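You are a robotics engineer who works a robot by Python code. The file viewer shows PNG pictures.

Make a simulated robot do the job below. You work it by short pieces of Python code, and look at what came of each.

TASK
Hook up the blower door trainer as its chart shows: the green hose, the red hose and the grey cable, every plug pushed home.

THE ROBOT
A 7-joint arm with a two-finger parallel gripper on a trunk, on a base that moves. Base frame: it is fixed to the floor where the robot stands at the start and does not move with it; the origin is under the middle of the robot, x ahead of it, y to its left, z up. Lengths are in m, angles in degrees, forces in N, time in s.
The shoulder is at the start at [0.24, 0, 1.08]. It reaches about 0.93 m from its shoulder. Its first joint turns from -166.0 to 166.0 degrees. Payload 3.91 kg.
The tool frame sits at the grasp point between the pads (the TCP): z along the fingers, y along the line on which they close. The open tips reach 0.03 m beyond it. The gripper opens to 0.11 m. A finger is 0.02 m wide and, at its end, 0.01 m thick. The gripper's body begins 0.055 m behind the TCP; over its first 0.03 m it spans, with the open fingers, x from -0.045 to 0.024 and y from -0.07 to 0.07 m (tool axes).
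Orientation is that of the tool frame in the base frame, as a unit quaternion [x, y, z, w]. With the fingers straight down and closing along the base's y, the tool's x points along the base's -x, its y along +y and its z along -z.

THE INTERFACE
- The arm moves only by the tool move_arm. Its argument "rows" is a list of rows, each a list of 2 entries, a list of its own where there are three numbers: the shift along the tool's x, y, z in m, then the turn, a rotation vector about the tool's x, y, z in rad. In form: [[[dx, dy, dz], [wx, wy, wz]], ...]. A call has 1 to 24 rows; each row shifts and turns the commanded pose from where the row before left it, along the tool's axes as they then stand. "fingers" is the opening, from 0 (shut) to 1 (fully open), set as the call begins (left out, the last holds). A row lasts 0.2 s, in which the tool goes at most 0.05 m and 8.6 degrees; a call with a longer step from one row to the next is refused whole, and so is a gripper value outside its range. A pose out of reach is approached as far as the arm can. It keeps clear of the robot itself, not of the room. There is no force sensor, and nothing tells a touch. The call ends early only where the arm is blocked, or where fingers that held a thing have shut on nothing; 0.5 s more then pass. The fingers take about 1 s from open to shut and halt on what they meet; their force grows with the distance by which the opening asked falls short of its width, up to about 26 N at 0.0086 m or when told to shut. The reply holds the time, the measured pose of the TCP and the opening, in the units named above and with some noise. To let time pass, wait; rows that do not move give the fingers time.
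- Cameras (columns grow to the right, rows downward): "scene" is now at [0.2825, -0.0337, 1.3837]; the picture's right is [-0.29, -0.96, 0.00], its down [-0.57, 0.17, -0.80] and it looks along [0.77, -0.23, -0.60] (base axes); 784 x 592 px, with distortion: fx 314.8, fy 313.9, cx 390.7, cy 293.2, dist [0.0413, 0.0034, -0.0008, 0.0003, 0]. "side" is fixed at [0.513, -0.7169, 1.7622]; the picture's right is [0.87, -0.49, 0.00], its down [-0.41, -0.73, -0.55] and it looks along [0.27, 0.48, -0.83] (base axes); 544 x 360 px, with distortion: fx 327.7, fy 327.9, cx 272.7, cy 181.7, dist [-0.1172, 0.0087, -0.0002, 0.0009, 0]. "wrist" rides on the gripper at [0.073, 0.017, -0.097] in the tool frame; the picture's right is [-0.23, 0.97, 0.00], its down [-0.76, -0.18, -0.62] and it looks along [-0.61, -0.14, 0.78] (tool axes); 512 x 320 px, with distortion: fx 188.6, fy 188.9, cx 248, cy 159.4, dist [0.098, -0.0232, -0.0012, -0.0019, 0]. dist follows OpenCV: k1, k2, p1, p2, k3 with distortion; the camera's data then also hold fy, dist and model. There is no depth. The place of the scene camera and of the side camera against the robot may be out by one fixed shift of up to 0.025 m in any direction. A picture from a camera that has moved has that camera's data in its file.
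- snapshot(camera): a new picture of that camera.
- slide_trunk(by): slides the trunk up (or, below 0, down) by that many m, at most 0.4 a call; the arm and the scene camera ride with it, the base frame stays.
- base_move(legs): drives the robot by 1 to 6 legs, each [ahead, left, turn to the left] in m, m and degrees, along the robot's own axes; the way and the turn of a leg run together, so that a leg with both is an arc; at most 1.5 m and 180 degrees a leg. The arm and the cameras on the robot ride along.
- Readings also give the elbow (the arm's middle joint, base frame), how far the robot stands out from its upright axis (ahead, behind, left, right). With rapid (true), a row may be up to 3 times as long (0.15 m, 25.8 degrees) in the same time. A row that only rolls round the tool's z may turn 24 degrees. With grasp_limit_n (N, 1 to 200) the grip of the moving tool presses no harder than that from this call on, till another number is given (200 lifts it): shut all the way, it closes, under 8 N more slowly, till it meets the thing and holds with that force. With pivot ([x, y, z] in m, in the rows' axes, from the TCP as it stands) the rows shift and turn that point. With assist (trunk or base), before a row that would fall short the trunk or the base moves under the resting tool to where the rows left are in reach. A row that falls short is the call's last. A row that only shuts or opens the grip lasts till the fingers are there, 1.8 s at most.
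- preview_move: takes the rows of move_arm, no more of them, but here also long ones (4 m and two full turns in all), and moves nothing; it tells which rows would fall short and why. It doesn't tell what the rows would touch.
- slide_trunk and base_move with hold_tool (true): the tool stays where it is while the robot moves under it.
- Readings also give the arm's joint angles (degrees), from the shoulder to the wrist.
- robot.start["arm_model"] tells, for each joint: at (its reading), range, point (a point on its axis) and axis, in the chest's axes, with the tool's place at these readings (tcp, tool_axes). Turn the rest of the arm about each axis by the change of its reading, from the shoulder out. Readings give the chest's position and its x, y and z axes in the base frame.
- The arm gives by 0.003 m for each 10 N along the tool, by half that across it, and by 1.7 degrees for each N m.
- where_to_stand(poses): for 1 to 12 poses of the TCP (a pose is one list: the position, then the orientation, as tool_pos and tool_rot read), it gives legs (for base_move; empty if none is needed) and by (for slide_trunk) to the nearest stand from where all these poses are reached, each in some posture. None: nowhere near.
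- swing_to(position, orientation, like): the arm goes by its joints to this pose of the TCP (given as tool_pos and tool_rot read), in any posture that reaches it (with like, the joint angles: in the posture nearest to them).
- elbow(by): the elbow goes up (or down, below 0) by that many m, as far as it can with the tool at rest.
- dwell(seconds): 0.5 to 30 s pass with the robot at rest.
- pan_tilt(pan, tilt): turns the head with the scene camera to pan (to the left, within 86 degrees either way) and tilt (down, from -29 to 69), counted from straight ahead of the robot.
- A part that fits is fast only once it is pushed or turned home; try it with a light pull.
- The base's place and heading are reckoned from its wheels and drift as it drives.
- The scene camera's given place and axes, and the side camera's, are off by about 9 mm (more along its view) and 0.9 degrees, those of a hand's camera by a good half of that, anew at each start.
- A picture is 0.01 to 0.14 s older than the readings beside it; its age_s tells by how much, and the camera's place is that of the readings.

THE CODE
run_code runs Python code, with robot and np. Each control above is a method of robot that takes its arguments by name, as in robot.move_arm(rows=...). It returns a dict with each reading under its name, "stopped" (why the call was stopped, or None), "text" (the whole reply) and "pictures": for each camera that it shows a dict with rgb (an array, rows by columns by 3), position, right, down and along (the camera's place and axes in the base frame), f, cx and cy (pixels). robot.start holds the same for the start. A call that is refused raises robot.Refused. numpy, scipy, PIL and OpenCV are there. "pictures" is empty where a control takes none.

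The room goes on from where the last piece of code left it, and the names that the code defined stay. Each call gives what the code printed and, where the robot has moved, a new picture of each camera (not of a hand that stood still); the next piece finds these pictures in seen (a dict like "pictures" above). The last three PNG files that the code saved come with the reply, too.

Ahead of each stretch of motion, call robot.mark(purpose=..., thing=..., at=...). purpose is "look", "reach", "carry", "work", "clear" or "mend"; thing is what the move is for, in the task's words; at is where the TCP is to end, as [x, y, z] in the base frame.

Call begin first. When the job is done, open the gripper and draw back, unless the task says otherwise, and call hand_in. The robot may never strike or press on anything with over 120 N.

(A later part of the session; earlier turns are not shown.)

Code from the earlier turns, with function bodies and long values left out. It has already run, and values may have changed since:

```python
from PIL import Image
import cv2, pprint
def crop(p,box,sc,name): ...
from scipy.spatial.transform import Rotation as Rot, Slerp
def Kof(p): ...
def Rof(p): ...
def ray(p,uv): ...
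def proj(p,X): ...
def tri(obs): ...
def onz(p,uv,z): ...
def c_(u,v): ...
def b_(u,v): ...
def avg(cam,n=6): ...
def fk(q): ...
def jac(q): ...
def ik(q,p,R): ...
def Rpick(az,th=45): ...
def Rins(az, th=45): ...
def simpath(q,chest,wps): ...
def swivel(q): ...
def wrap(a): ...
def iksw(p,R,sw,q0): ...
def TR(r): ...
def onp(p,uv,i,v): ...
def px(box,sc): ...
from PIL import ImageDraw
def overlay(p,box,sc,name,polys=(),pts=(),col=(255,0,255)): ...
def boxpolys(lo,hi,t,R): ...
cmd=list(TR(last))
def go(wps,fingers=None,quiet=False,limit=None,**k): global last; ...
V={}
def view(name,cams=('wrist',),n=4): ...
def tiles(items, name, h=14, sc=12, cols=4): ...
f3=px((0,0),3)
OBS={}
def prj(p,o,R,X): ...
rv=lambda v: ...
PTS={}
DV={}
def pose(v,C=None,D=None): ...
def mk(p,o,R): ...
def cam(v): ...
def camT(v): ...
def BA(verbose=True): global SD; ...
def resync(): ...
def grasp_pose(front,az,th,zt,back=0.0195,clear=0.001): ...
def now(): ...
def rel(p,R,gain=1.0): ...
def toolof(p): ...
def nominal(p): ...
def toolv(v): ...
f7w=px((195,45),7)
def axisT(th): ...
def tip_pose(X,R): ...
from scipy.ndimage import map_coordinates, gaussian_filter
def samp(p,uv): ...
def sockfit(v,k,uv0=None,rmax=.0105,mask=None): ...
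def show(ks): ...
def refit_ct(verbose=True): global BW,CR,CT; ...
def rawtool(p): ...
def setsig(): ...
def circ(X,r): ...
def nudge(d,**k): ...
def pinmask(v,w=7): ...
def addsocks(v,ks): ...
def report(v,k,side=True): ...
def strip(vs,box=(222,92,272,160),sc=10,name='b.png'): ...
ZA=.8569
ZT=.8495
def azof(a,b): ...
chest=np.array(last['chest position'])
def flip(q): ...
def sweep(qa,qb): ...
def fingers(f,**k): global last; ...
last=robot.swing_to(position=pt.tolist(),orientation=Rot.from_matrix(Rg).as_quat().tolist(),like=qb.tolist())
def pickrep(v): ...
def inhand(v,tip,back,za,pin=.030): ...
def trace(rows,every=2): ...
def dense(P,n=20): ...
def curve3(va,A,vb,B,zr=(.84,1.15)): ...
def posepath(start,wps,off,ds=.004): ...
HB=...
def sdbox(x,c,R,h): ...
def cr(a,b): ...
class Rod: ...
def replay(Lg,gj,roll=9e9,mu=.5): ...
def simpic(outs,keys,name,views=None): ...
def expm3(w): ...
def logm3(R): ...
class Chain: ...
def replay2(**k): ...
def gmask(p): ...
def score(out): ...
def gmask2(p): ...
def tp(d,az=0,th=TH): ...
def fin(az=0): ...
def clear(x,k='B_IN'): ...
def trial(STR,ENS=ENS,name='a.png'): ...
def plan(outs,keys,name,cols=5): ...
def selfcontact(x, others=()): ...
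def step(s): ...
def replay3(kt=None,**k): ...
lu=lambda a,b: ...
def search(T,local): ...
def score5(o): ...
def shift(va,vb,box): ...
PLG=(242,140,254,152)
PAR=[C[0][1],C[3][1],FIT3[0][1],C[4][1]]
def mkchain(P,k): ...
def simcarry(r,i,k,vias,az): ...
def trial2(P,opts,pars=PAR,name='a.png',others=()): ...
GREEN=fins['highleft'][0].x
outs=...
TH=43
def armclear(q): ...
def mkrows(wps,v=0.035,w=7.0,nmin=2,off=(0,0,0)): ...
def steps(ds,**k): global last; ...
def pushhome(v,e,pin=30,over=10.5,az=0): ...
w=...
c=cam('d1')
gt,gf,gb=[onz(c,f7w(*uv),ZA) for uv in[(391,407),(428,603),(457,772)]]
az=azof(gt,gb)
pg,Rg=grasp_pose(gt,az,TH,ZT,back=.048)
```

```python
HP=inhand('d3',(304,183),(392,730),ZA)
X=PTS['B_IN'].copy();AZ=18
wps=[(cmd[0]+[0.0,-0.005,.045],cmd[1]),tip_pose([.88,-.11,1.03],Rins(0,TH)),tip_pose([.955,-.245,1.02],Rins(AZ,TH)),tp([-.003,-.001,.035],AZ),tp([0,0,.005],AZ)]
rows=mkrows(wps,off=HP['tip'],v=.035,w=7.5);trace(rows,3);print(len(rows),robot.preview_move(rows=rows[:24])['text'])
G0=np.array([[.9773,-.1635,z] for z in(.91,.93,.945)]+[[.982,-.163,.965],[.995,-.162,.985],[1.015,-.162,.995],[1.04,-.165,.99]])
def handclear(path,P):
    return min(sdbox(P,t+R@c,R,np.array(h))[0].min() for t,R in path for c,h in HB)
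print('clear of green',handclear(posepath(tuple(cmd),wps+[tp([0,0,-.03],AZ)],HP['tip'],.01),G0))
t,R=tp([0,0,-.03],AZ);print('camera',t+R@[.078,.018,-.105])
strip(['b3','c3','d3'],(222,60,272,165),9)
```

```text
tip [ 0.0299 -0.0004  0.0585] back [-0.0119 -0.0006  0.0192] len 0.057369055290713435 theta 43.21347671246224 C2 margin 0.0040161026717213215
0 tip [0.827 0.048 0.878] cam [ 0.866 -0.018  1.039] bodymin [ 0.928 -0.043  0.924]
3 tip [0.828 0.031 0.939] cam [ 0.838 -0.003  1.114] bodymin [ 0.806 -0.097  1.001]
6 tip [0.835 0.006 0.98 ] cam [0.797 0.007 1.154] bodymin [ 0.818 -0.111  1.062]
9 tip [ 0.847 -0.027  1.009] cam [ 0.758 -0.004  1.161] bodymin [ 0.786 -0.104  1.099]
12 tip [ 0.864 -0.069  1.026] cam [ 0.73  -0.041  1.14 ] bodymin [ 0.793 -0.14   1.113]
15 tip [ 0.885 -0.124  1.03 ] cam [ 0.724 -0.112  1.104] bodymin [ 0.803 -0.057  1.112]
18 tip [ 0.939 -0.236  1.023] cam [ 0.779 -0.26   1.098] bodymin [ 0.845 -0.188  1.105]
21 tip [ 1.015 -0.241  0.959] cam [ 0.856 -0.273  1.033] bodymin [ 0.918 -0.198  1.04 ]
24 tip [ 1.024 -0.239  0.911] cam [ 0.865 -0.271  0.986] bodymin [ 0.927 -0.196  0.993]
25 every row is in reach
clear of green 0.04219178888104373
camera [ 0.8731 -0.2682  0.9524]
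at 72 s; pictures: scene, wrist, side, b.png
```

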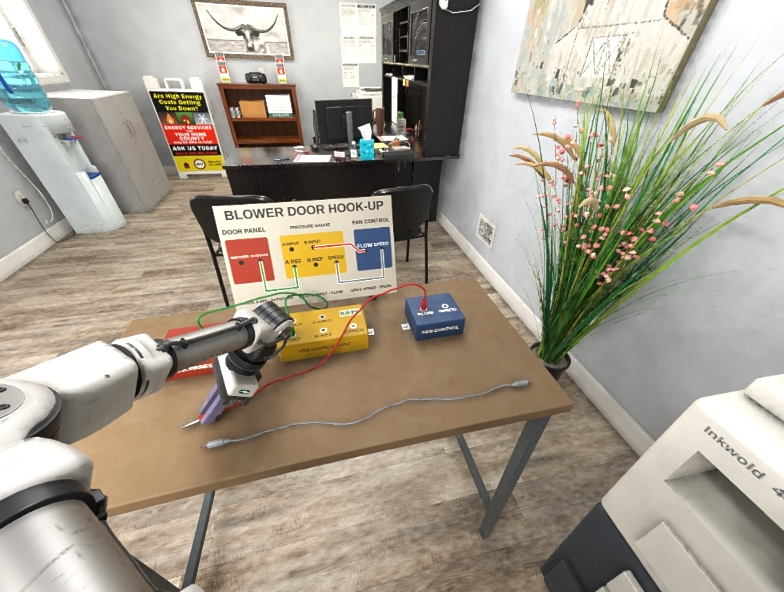

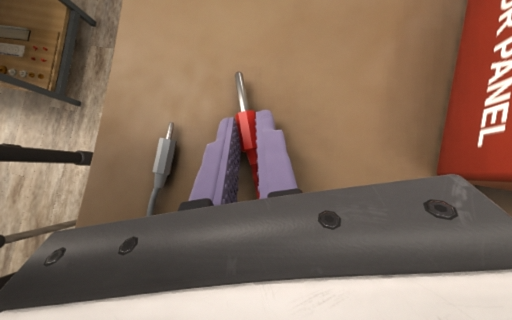

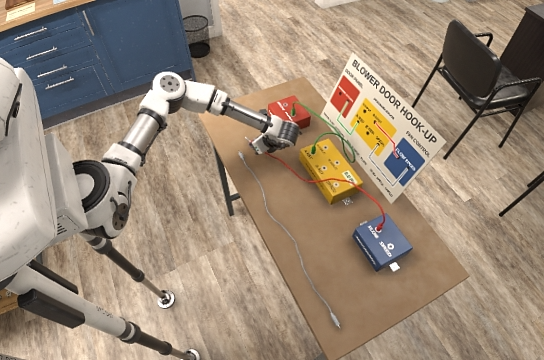

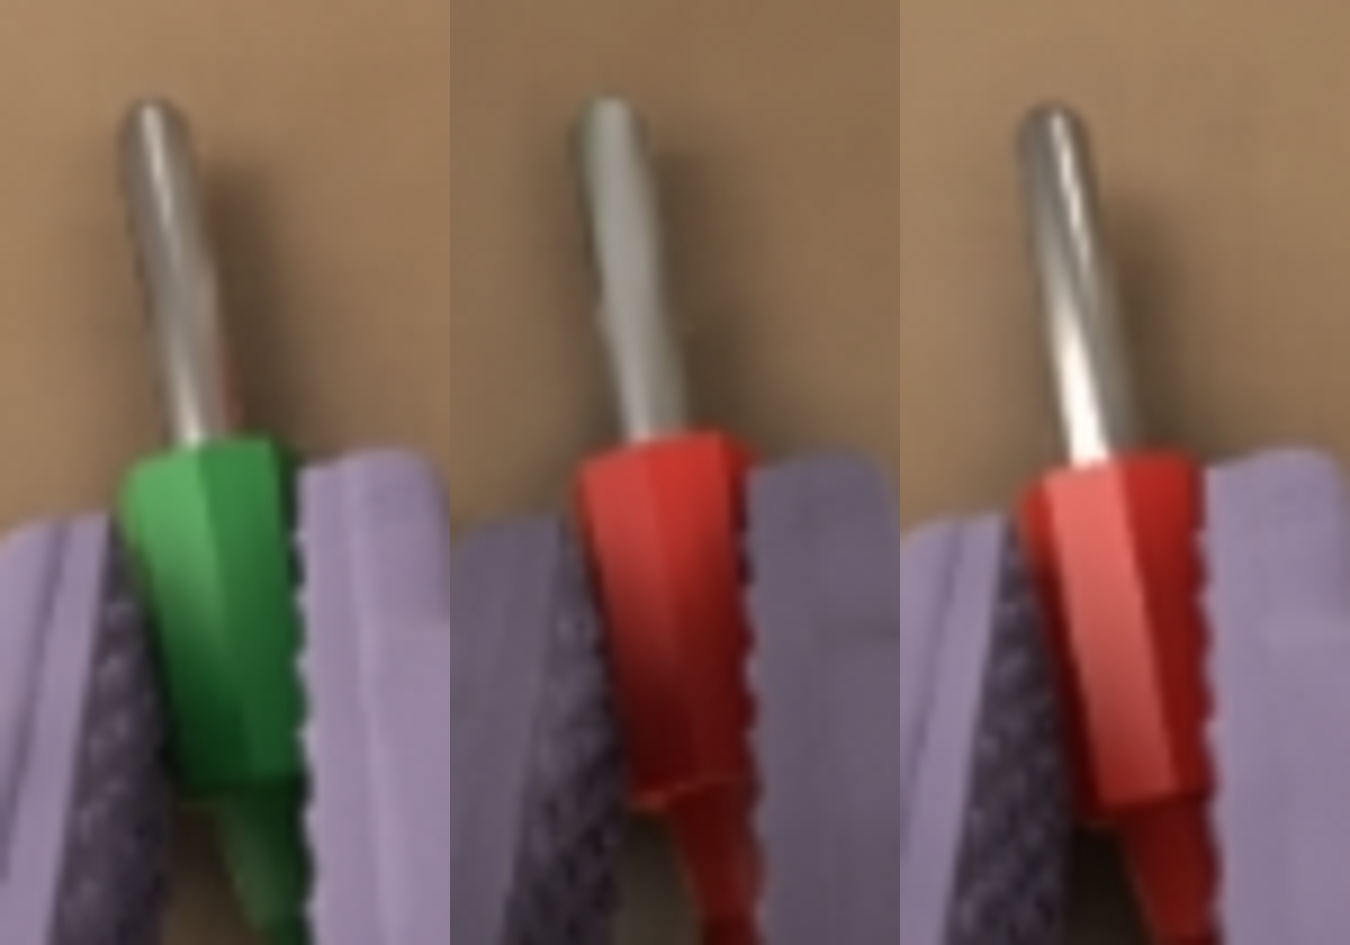

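```python
def rect(v,T,B,s0=-.004,s1=.075,res=.0001,h=0.):
    # picture resampled on the plane through the assumed axis; columns run from the tip backward
    a=(T-B)/np.linalg.norm(T-B);y=np.array([0,1.,0]);y-=a*(a@y);u=np.cross(y,a)
    S,Y=np.meshgrid(np.arange(s0,s1,res),np.arange(-.009,.009,res));P=T-S[...,None]*a+Y[...,None]*y+h*u;c=camT(v)
    uv=prj(c,c['position'],Rof(c),P.reshape(-1,3)).reshape(S.shape+(2,)).astype(np.float32)
    return cv2.remap(V[v]['rgb'],uv[...,0],uv[...,1],cv2.INTER_CUBIC)
def edges(v,H,wins):
    im=rect(v,H['tip'],H['b']).astype(float);out=[]
    for lo,hi,ys in wins:
        pr=gaussian_filter(im[ys].mean(0),(3,0));g=np.linalg.norm(np.gradient(pr,axis=0),axis=1);i0,i1=int(lo*10+40),int(hi*10+40);i=i0+g[i0:i1].argmax();out.append(i/10-4)
    return np.array(out)
def rects(items,name='b.png',sc=2):
    ims=[]
    for v,H in items:
        im=Image.fromarray(rect(v,H['tip'],H['b'],res=.0001/sc));im=im.crop((0,30*sc,im.width,150*sc));d=ImageDraw.Draw(im)
        for m in range(0,75):x=(m+4)*10*sc;d.line([(x,im.height/2-(14 if m%10==0 else 8 if m%5==0 else 3)),(x,im.height/2)],fill=(0,255,255))
        d.text((3,3),v,fill=(255,255,0));ims.append(np.array(im))
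    Image.fromarray(np.vstack(ims)).save(name)
HS={'a4':inhand('a4',(295,150),(392,712),ZA),'b3':inhand('b3',(305,180),(392,718),ZA),'c3':inhand('c3',(311,180),(392,718),ZA),'d3':HP}
for v,H in HS.items():print(v,edges(v,H,[(-2,2,slice(84,97)),(25,32,slice(80,110)),(53,60,slice(75,105)),(63,72,slice(80,100))]))
rects(HS.items())
```

```text
tip [0.034  0.     0.0541] back [-0.0107 -0.0003  0.0206] len 0.05579498305147353 theta 36.888444231359244 C2 margin 0.003604572004315339
tip [ 0.0303 -0.0002  0.058 ] back [-0.0108 -0.0004  0.0197] len 0.056184540247132556 theta 43.073455107397976 C2 margin 0.003955469997429185
tip [0.0301 0.0004 0.058 ] back [-0.0108 -0.0004  0.0197] len 0.05606050217844944 theta 43.102430003182356 C2 margin 0.0038355339165127506
a4 [ 0.3 28.4 56.2 66.2]
b3 [ 0.9 28.3 55.3 66.6]
c3 [ 0.3 28.  55.9 66.3]
d3 [ 1.4 29.4 56.6 68. ]
at 72 s; pictures: b.png
```

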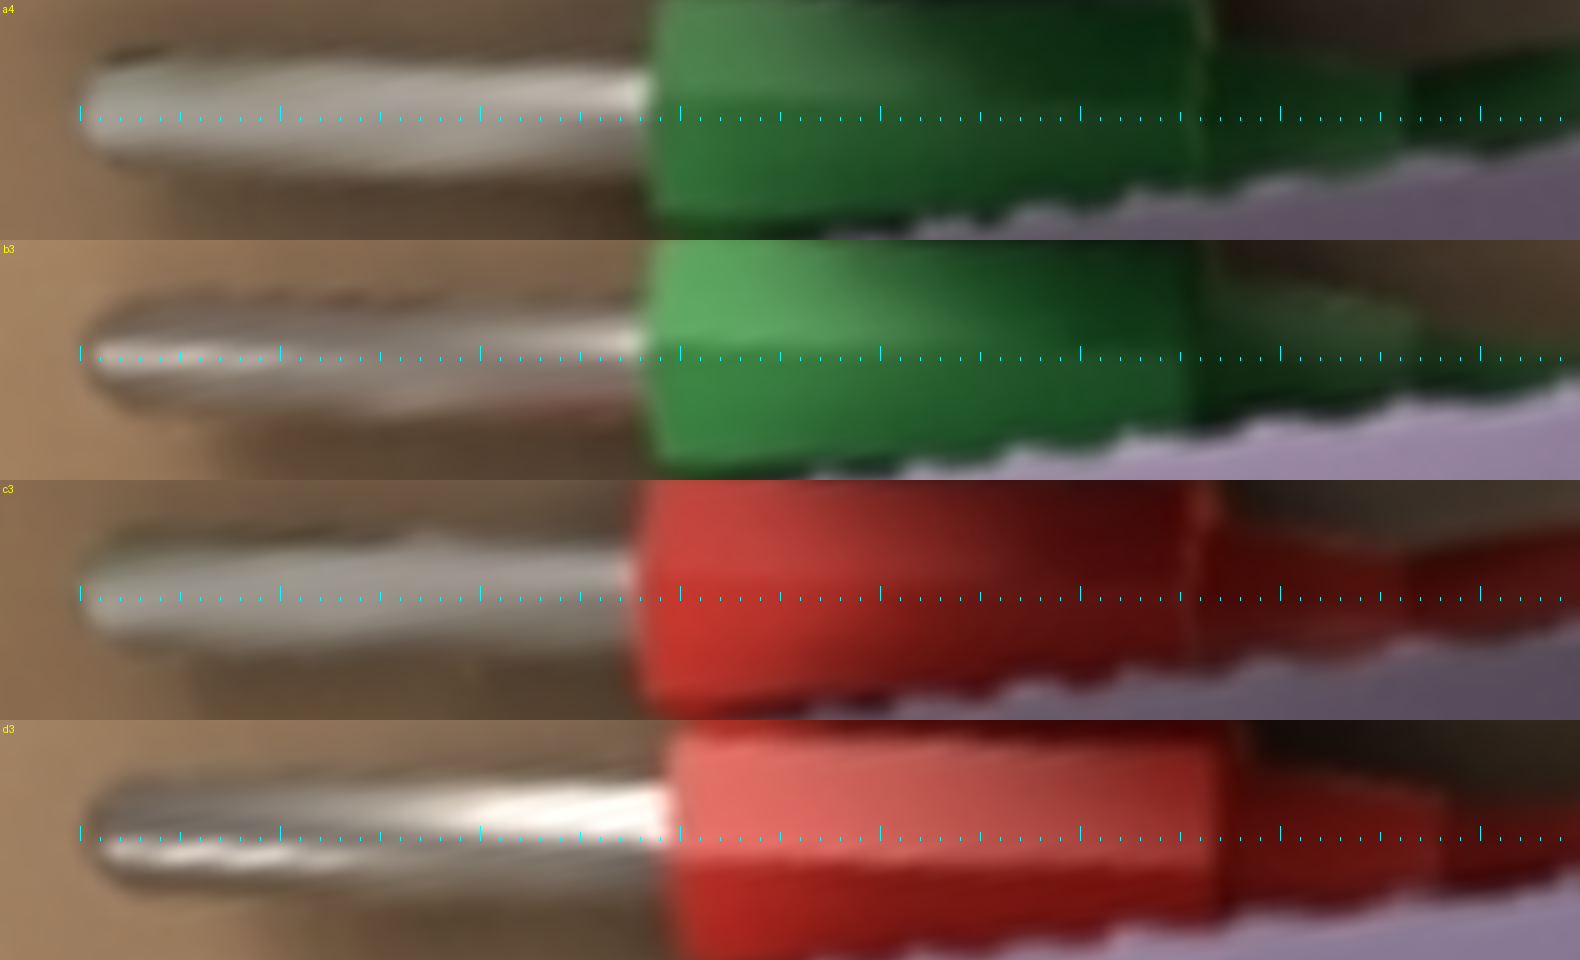

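```python
def inhand2(v,tip,back,zt,zb,pin=.030):
    t,R=toolv(v);T=R.T@(onz(cam(v),f7w(*tip),zt)-t);B=R.T@(onz(cam(v),f7w(*back),zb)-t)
    a=(T-B)/np.linalg.norm(T-B);th=np.degrees(np.arctan2(a[2],a[0]));print('tip',T,'back',B,'len',np.linalg.norm(T-B),'theta',th,'C2 margin',(T-pin*a-[.01,0,.03])@a)
    return {'tip':T,'f':T-pin*a,'b':B},th
HP,th=inhand2('d3',(304,183),(392,730),ZA+.0021,ZA+.0002)
wps=[(cmd[0]+[0.0,-0.005,.045],cmd[1]),tip_pose([.88,-.11,1.03],Rins(0,th)),tip_pose([.955,-.245,1.02],Rins(AZ,th)),tp([-.003,-.001,.035],AZ,th),tp([0,0,.006],AZ,th)]
rows=mkrows(wps,off=HP['tip'],v=.04,w=7.7);print(len(rows))
robot.mark(purpose='carry',thing='red hose plug to B INPUT',at=wps[-1][0].round(4).tolist())
go(wps,off=HP['tip'],v=.04,w=7.7)
p=view('d4',('wrist','side','scene'))
addsocks('d4',['B_IN','B_REF','SPEED','A_IN']);BA(False);e=report('d4','B_IN')
crop(V['d4_side'],(270,100,430,270),5,'c.png');rects([('d3',HP),('d4',HP)])
```

```text
tip [ 0.0305 -0.0001  0.0561] back [-0.0118 -0.0006  0.019 ] len 0.05620776189950543 theta 41.277030645199666 C2 margin 0.0026032654943104055
27
t 78.4 rows 27 pos [ 1.0015 -0.2464  0.9708] err mm [-1.2 -1.1 -1.1] deg [0.17 0.08 0.02] grip 0.0134 q [-41.3, 89.8, 94.6, 100.3, -40.3, -77.3, -84.5] chest [0.2464, -0.218, 1.1384]
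cam in tool(meas) [ 0.0717  0.0163 -0.097 ] in tool(cmd) [ 0.0734  0.0156 -0.0974]
B_IN [ 1.0242 -0.2388  0.9058] tip - socket [-5.1562 -1.8301  9.9067] front [-5.0239 -2.1187 39.905 ] axis [-0.0044  0.0096 -0.9999] tool-cmd [-4.5282 -2.0757  3.7022]
at 78 s; pictures: scene, wrist, side, a.png, c.png, b.png
```

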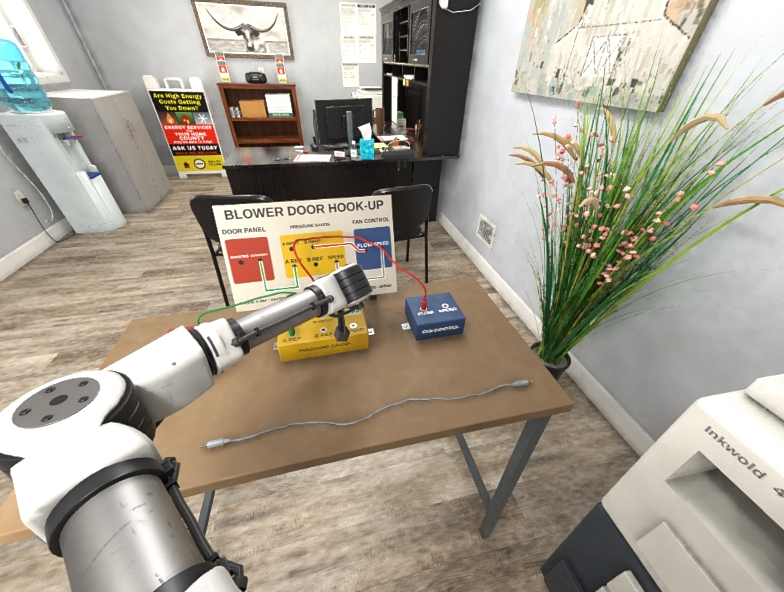

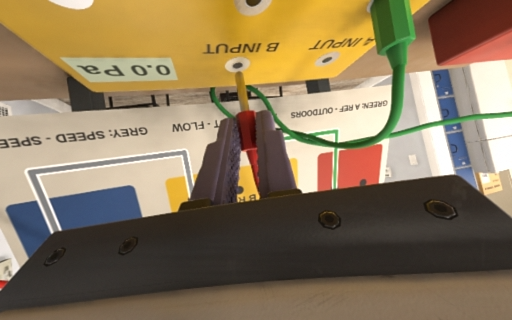

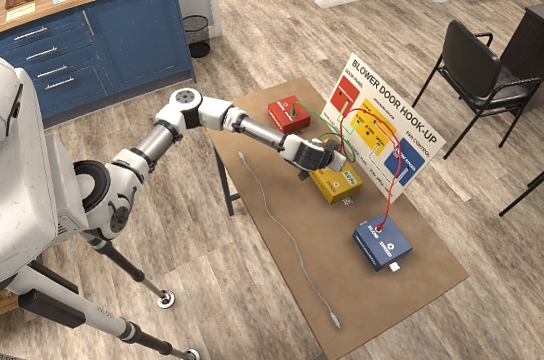

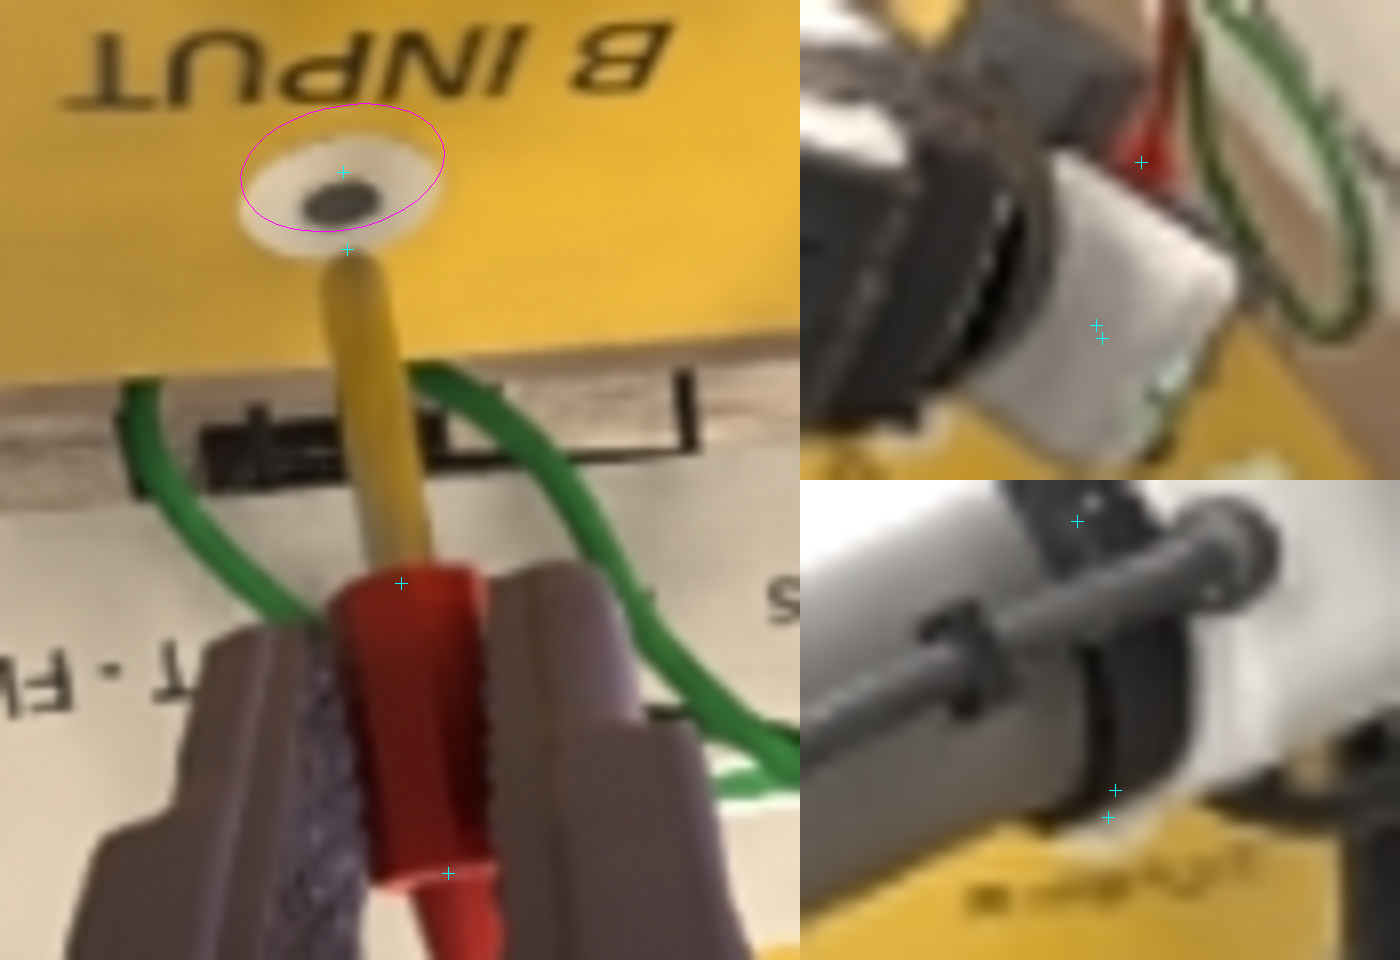

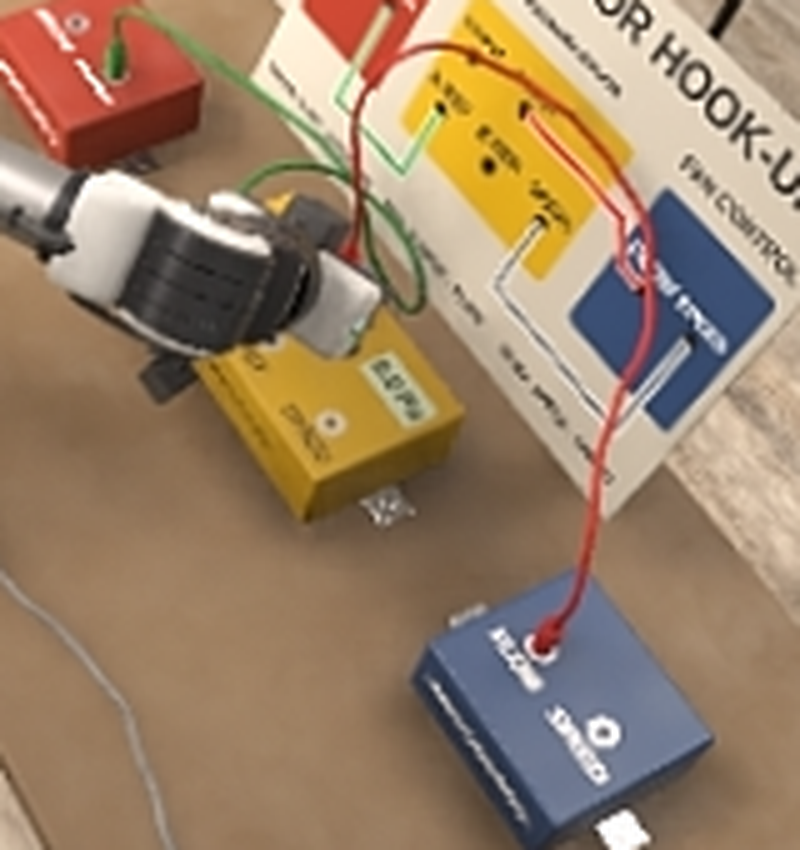

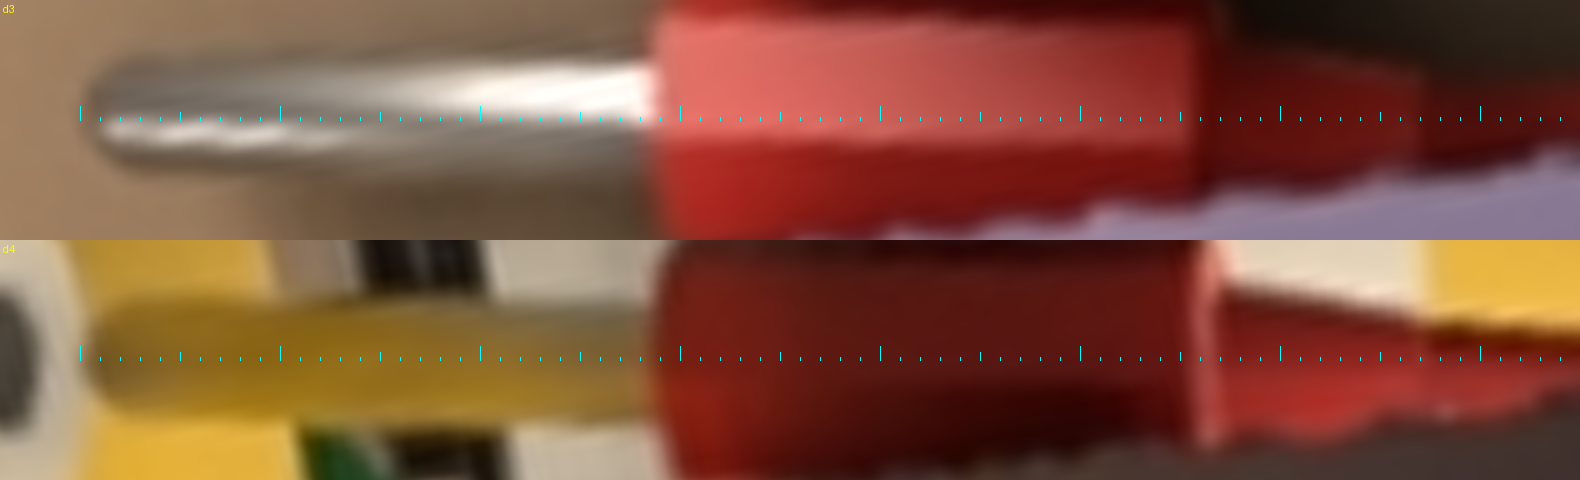

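```python
print(OBS['d4']);OBS['d4']={};DV.pop('d4');BA(False)
addsocks('d4',['B_IN','A_IN']);BA(False);print(OBS['d4'],DV['d4']*1e3);e=report('d4','B_IN');show(['A_REF','B_REF','SPEED','A_IN','B_IN'])
Image.open('a.png').crop((0,0,800,700)).save('a.png')
```

```text
{'B_IN': (np.float64(237.33837987697189), np.float64(65.05840128140977)), 'B_REF': (np.float64(252.86049713623987), np.float64(-17.73923964594573)), 'SPEED': (np.float64(72.18267285250076), np.float64(-17.831245838584294)), 'A_IN': (np.float64(326.55996912728517), np.float64(59.36742674411842))}
{'B_IN': (np.float64(237.33837987714944), np.float64(65.05840128114683)), 'A_IN': (np.float64(326.5599691274698), np.float64(59.367426743675026))} [-0.1968  0.5495 -0.1631  0.1597  0.225   0.4373]
B_IN [ 1.0241 -0.2388  0.9059] tip - socket [-1.1472 -0.5219  4.7226] front [-1.0426 -0.8301 34.7208] axis [-0.0035  0.0103 -0.9999] tool-cmd [-0.7467 -0.8602 -1.3667]
A_REF [ 0.9779 -0.164   0.9059] [0.4 0.2 0.3]
B_REF [ 0.974  -0.2361  0.9059] [0.4 0.2 0.3]
SPEED [ 0.9703 -0.3081  0.9057] [0.3 0.3 0.3]
A_IN [ 1.0278 -0.167   0.9059] [0.6 0.5 0.4]
B_IN [ 1.0241 -0.2388  0.9059] [0.4 0.2 0.3]
at 78 s; pictures: a.png
```

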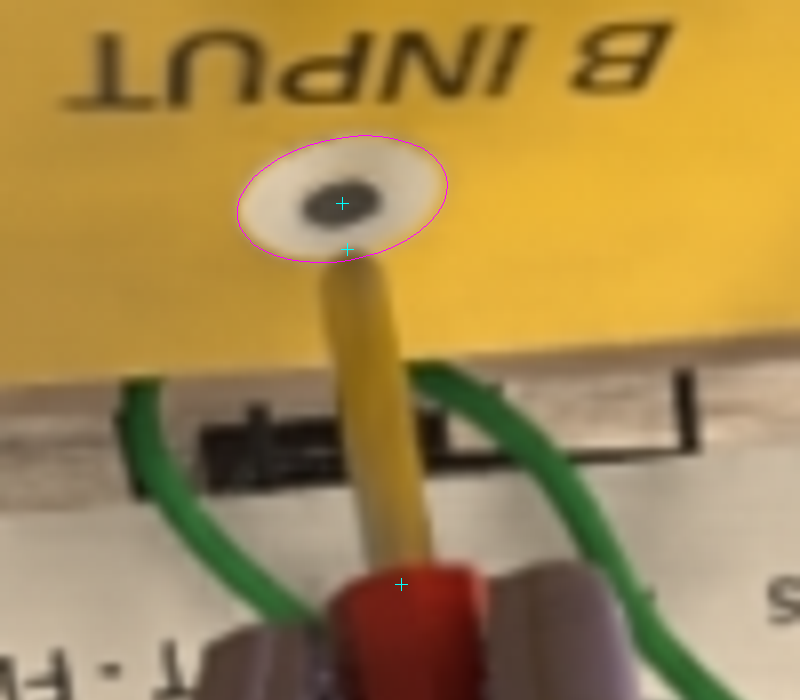

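```python
robot.mark(purpose='work',thing='push red hose plug home in B INPUT',at=tp([0,0,-.03],AZ,th)[0].round(4).tolist())
steps([[.9,.35,-2],[0,0,-3],[0,0,-3],[0,0,-3.5]])
p=view('d5',('wrist',));addsocks('d5',['A_IN']);BA(False);e=report('d5','B_IN');Image.open('a.png').crop((0,0,800,700)).save('c.png')
if e[2]<-5.3:
    pushhome('d5',e,over=9.3,az=AZ)
    p=view('d6',('wrist',));addsocks('d6',['A_IN','B_REF']);BA(False);report('d6','B_IN');Image.open('a.png').crop((0,260,800,960)).save('a.png')
```

```text
t 79.6 pos [ 1.0032 -0.2463  0.96  ] err mm [-0.4 -1.3 -0.4] deg [-0.02 -0.1  -0.07] grip 0.0134
cam in tool(meas) [ 0.0718  0.0194 -0.0973] in tool(cmd) [ 0.0728  0.0184 -0.0974]
B_IN [ 1.0241 -0.2388  0.9059] tip - socket [ 0.236   0.2527 -5.8087] front [ 0.2554  0.0292 24.1904] axis [-0.0006  0.0075 -1.    ] tool-cmd [-0.4031 -0.2406 -0.4563]
t 81.5 pos [ 1.0031 -0.2462  0.9342] err mm [-2.7 -2.   7.7] deg [ 0.25 -0.79 -0.14] grip 0.0134
cam in tool(meas) [ 0.0729  0.0178 -0.0981] in tool(cmd) [ 0.0706  0.017  -0.1045]
B_IN [ 1.0242 -0.2389  0.9058] tip - socket [  0.6168   0.2329 -31.1443] front [ 0.3111 -0.1435 -1.1482] axis [ 0.0102  0.0125 -0.9999] tool-cmd [-2.8343 -1.3546  7.8072]
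at 82 s; pictures: scene, wrist, side, c.png, a.png
```

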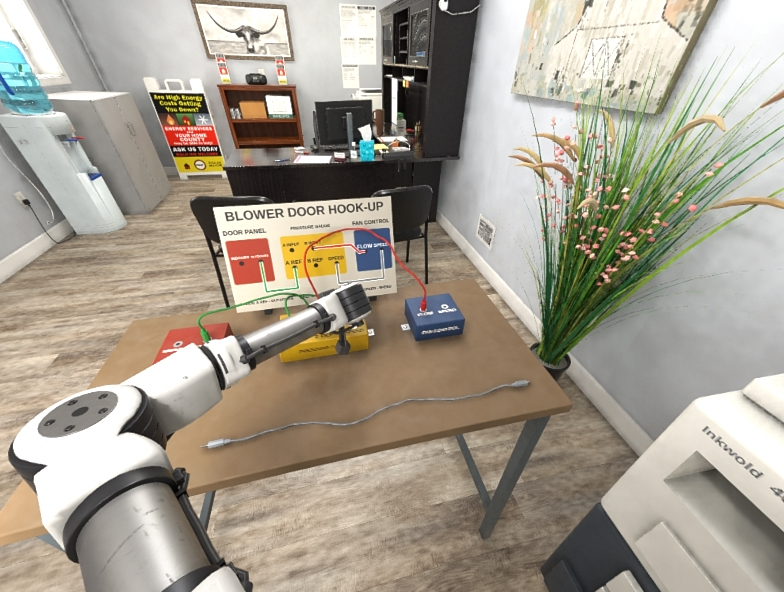

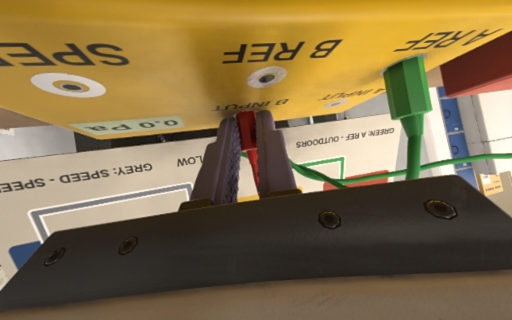

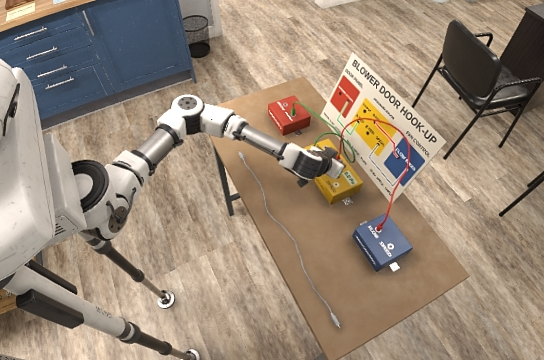

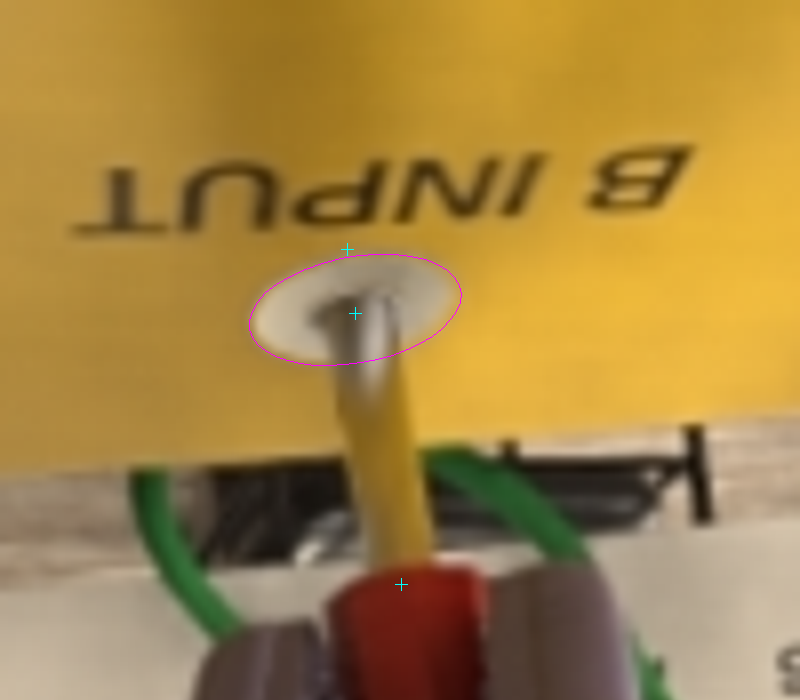

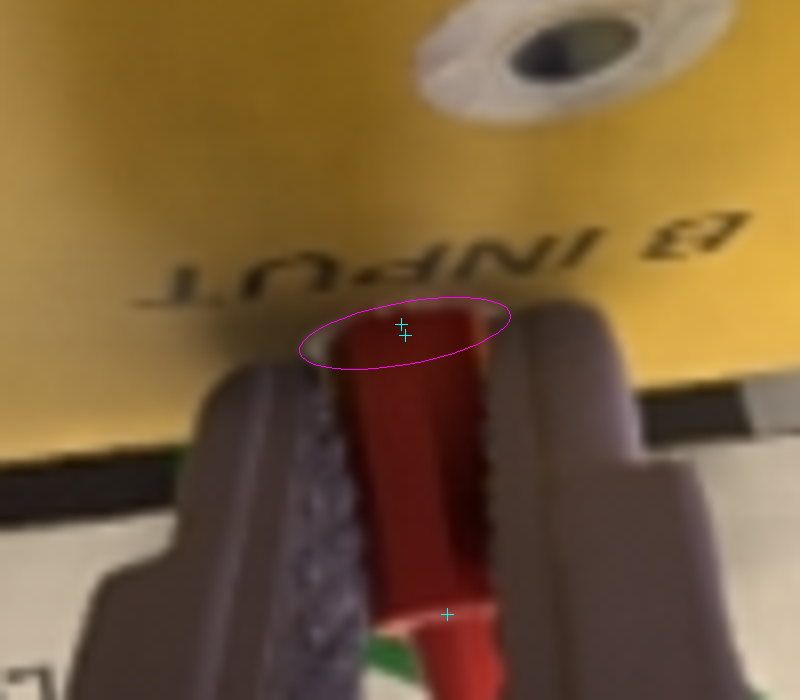

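```python
LAB=(210,96,290,108);h=np.array([np.cos(np.radians(AZ)),np.sin(np.radians(AZ))])
steps([[*(h*.35),-1.5]]);view('d7');sh=shift('d6','d7',LAB);print('label',sh,'plug',shift('d6','d7',PLG))
if abs(sh[0][1])<.4:
    robot.mark(purpose='work',thing='light pull on the red plug in B INPUT',at=list(last['tool_pos']))
    steps([[*(h*-1.8),6.5],[*(h*-1.3),4.8]]);view('d8',('wrist','scene','side'));print('label',shift('d7','d8',LAB),'plug',shift('d7','d8',PLG))
    strip(['d4','d7','d8'])
else:strip(['d4','d6','d7'])
crop(V['d7'],(360,40,460,140),7,'a.png')
```

```text
t 81.9 pos [ 1.0031 -0.2462  0.9341] err mm [-3.  -2.1  9.1] deg [ 0.35 -0.77 -0.09] grip 0.0134
cam in tool(meas) [ 0.0725  0.0174 -0.0994] in tool(cmd) [ 0.0694  0.0165 -0.107 ]
label (array([0.05, 0.04]), 0.998) plug (array([0.02, 0.06]), 0.998)
t 82.6 pos [ 1.0036 -0.2461  0.9344] err mm [ 0.4 -1.  -1.9] deg [ 0.13 -0.03 -0.14] grip 0.0134
cam in tool(meas) [ 0.0724  0.018  -0.0975] in tool(cmd) [ 0.0739  0.0172 -0.0961]
label (array([-0.09, -0.37]), 0.988) plug (array([0.01, 0.04]), 0.998)
at 83 s; pictures: scene, wrist, side, b.png, a.png
```

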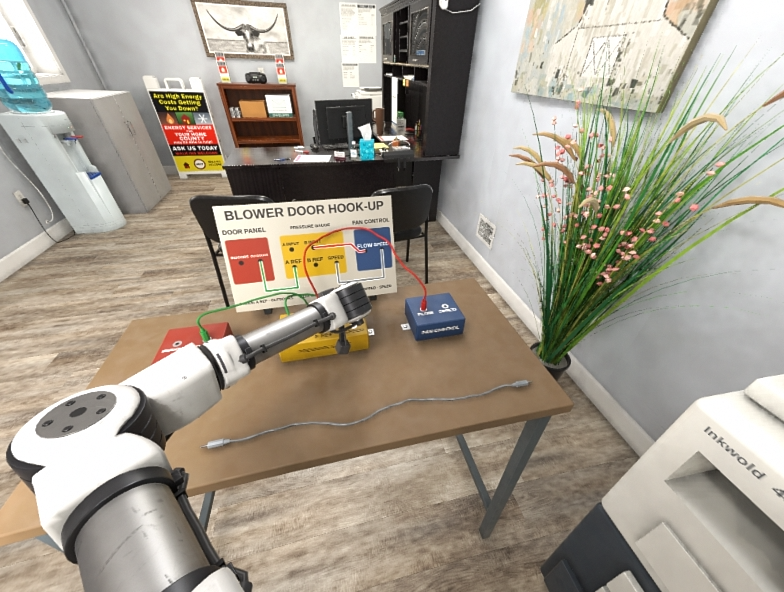

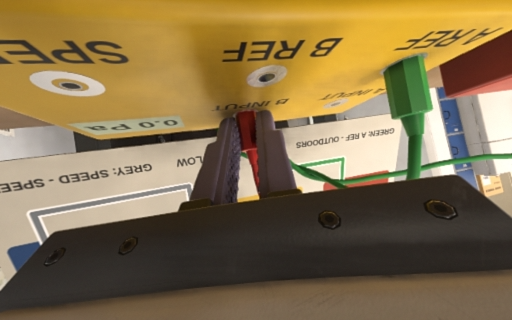

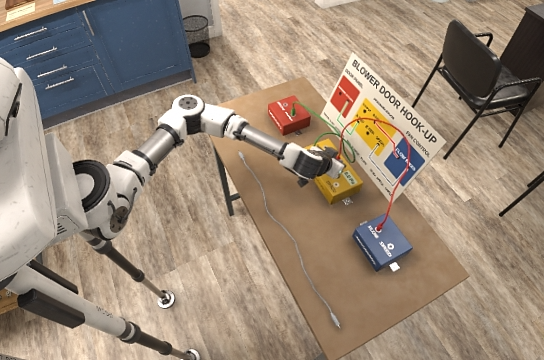

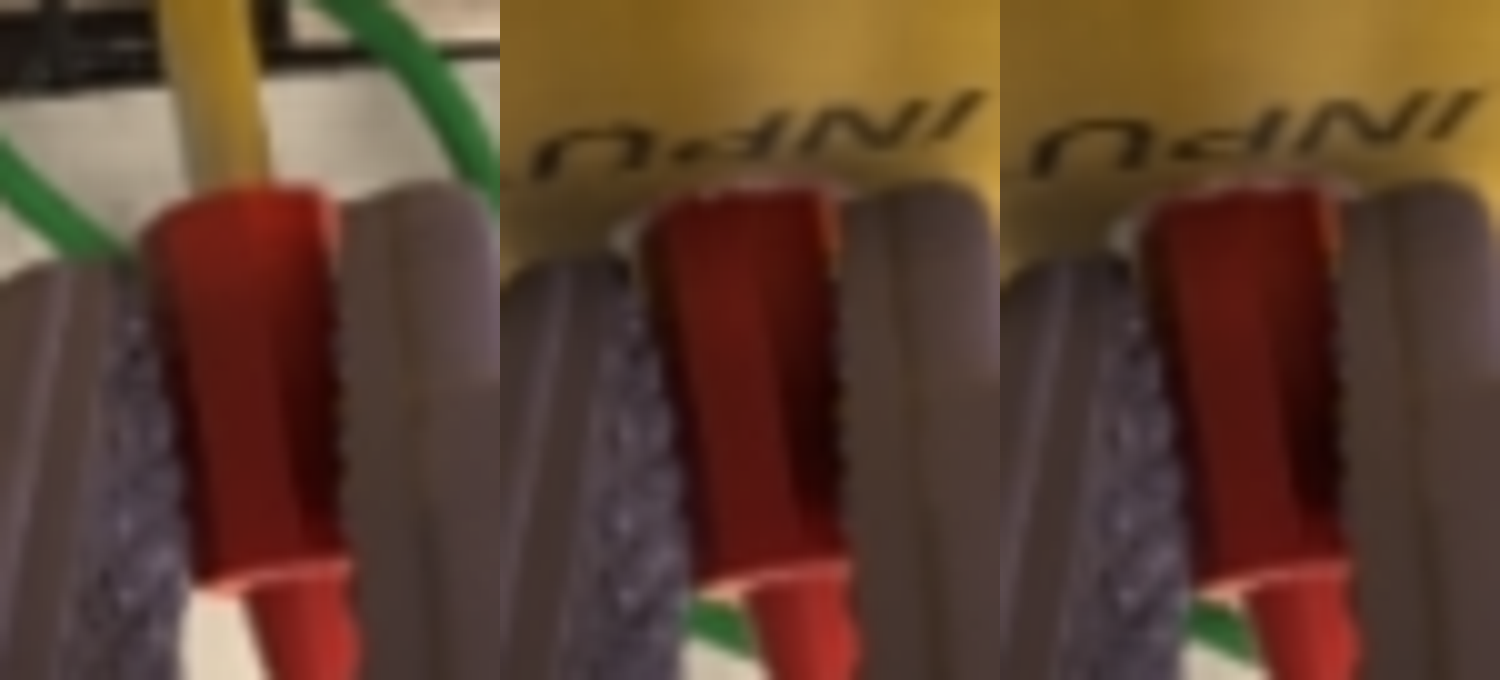

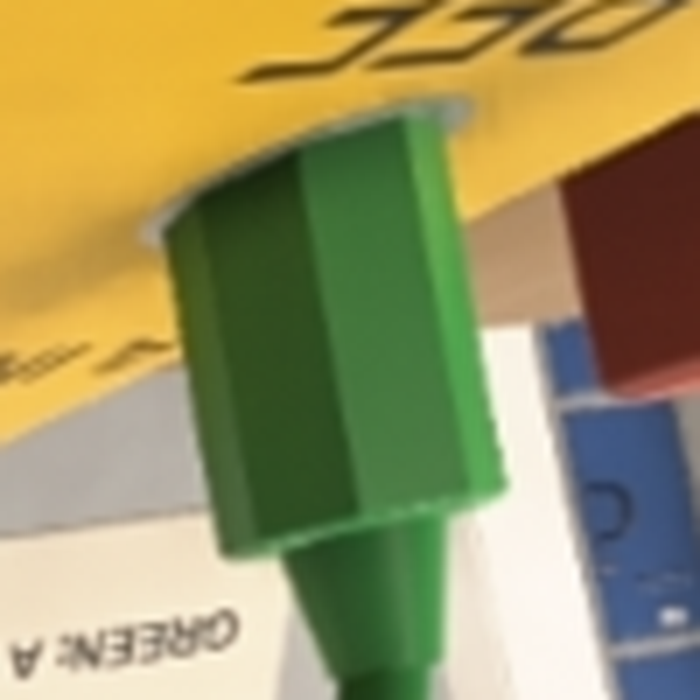

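```python
p=V['d4_scene'];a=p['rgb'].astype(float);c=cam('d4_scene');YP=[]
for u in range(243,505,15):
    vc=int(np.interp(u,[243,290,345,400,450,500],[436,424,423,403,397,387]));w=np.clip(a[vc-7:vc+8,u,2]-a[vc-7:vc+8,u,0]+30,0,None);YP.append(onz(c,(u,vc-7+(w*np.arange(15)).sum()/w.sum()),.8525))
ZY=.856
f10b=px((140,115),10);c2=cam('d2');yt,yf,yb=[onz(c2,f10b(*uv),ZY) for uv in[(342,75),(302,250),(242,575)]];print('yL',yt,yf,yb,azof(yt,yb),np.linalg.norm(yt-yf),np.linalg.norm(yb-yf),'w',np.linalg.norm(onz(c2,f10b(222,230),ZY)-onz(c2,f10b(382,265),ZY)))
c1=cam('a1');rt,rf,rb=[onz(c1,f3(*uv),ZY) for uv in[(1026,219),(1026,255),(1029,319)]];print('yR',rt,rf,rb,azof(rt,rb))
YP=[yf,yb]+YP+[rb,rf]
RED=outs[0]['R_c/1']
outs2=trial2(YP,{'R':[(1,'FSPEED',[],5),(0,'SPEED',[(.87,-.24,.99,0)],0)],'L':[(0,'SPEED',[(.87,-.2,.99,-10)],0),(1,'FSPEED',[],5)]},pars=[PAR[0],PAR[1],dict(PAR[0],Lg=.10),dict(PAR[0],Lg=.08)],others=(RED,GREEN))
pg,Rg=grasp_pose(rf,azof(rt,rb),43,ZT,back=.018)
print([flip(iksw(pg-chest,Rg,sw,[-10,80,90,100,90,50,0])[0]).round(0) for sw in(50,70,90,110,130)])
w=[(cmd[0]+[-.045,-.015,.04],cmd[1]),(np.array([.85,-.37,1.03]),Slerp([0,1],Rot.from_matrix([cmd[1],Rg]))(.3).as_matrix()),(pg+[0,0,.065],Rg)]
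rows=mkrows(w,w=7.7);print(len(rows),robot.preview_move(rows=(rows+[[(Rg.T@[0,0,-.065]).tolist(),[0,0,0]]])[:24])['text'])
```

```text
yL [0.7792 0.0086 0.856 ] [ 0.778  -0.0053  0.856 ] [ 0.7772 -0.0309  0.856 ] 87.05479806085933 0.013977600588795132 0.025524285740566536 w 0.013472887344158344
yR [ 0.7411 -0.6669  0.856 ] [ 0.7424 -0.653   0.856 ] [ 0.7437 -0.6279  0.856 ] -93.80517302748638
R [([0.742, -0.654, 0.856], -96, 0), ([0.782, -0.045, 0.855], 123, 0)] {'SPEED': np.float64(0.0), 'FSPEED': np.float64(0.0)}
R [([0.742, -0.654, 0.856], -96, 0), ([0.782, -0.048, 0.855], 123, 0)] {'SPEED': np.float64(0.0), 'FSPEED': np.float64(0.0)}
R [([0.742, -0.654, 0.856], -96, 0), ([0.775, -0.038, 0.856], 113, 13)] {'SPEED': np.float64(0.0), 'FSPEED': np.float64(0.0)}
R [([0.742, -0.654, 0.856], -96, 0), ([0.772, -0.03, 0.856], 109, 1)] {'SPEED': np.float64(0.0), 'FSPEED': np.float64(0.0)}
L [([0.778, -0.005, 0.856], 86, 0), ([0.729, -0.645, 0.856], -142, 0)] {'SPEED': np.float64(0.0), 'FSPEED': np.float64(0.0)}
L [([0.778, -0.005, 0.856], 86, 0), ([0.725, -0.64, 0.856], -144, 0)] {'SPEED': np.float64(0.0), 'FSPEED': np.float64(0.0)}
L [([0.778, -0.005, 0.856], 86, 0), ([0.742, -0.649, 0.856], -96, 0)] {'SPEED': np.float64(0.0), 'FSPEED': np.float64(0.0)}
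L [([0.778, -0.005, 0.856], 86, 0), ([0.743, -0.649, 0.856], -95, 0)] {'SPEED': np.float64(0.0), 'FSPEED': np.float64(0.0)}
[array([  -8.,  111.,  127.,  104., -144.,  -10., -135.]), array([ -16.,   97.,  113.,  104., -103.,  -24., -165.]), array([ -20.,   82.,  100.,  104.,  -88.,  -40., -168.]), array([ -21.,   66.,   88.,  104.,  -78.,  -55., -165.]), array([ -19.,   51.,   74.,  104.,  -68.,  -71., -160.])]
18 every row is in reach
at 83 s; pictures: scene, wrist, side, a.png
```

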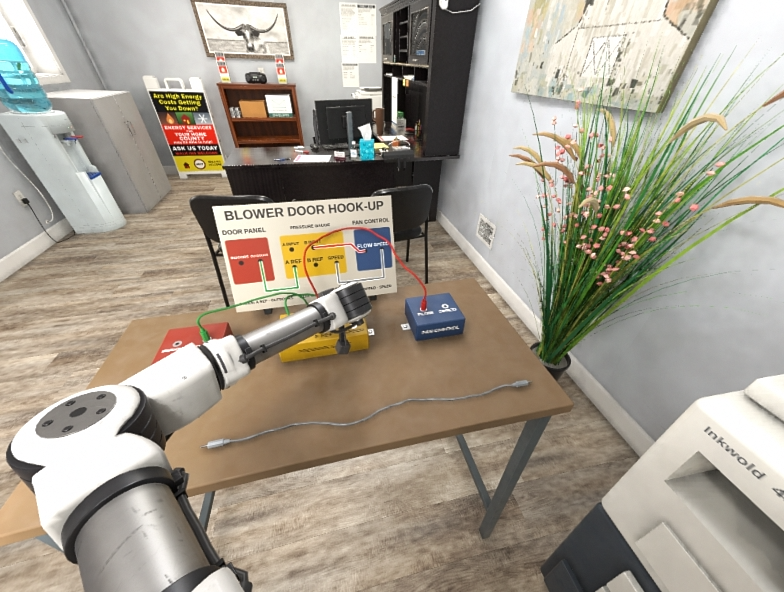

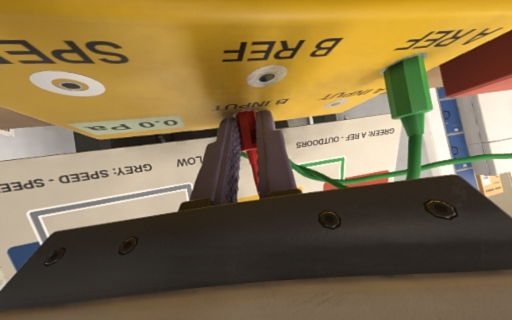

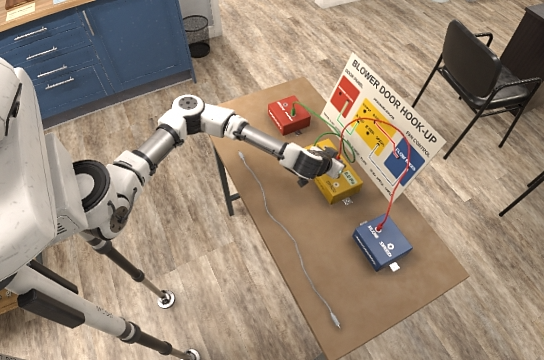

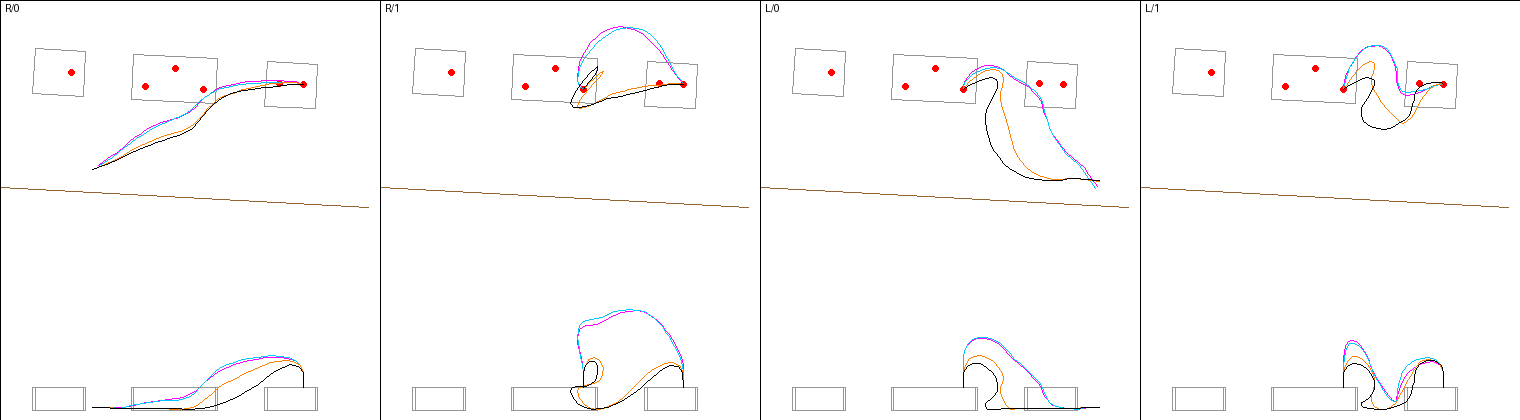

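```python
robot.mark(purpose='clear',thing='red hose plug in B INPUT',at=w[0][0].round(4).tolist())
fingers(.3)
robot.mark(purpose='reach',thing='grey cable, right plug',at=pg.round(4).tolist())
go(w,w=7.7)
gt,gf,gb=rt,rf,rb
p=view('e1',('wrist','scene','side'));OBS['e1']={};pickrep('e1');crop(V['e1_side'],(270,90,430,260),5.5,'c.png');print(last['elbow'],armclear(last['joint angles']))
```

```text
t 83.5 grip 0.0333 None
t 87.6 rows 18 pos [ 0.7446 -0.6226  0.9403] err mm [ 0.2 -0.7 -4. ] deg [0.26 0.03 0.13] grip 0.0333 q [-15.4, 56.2, 69.3, 106.3, -71.5, -74.8, -164.6] chest [0.2465, -0.2194, 1.1398]
cam in tool(meas) [ 0.0742  0.0169 -0.0993] in tool(cmd) [ 0.0725  0.0166 -0.0956]
C1 [ 0.7442 -0.6352  0.9123] tool-goal [ 0.5663 -0.3204 61.8859]
[0.6479, -0.1668, 0.9503] 0.112
at 88 s; pictures: scene, wrist, side, a.png, c.png
```

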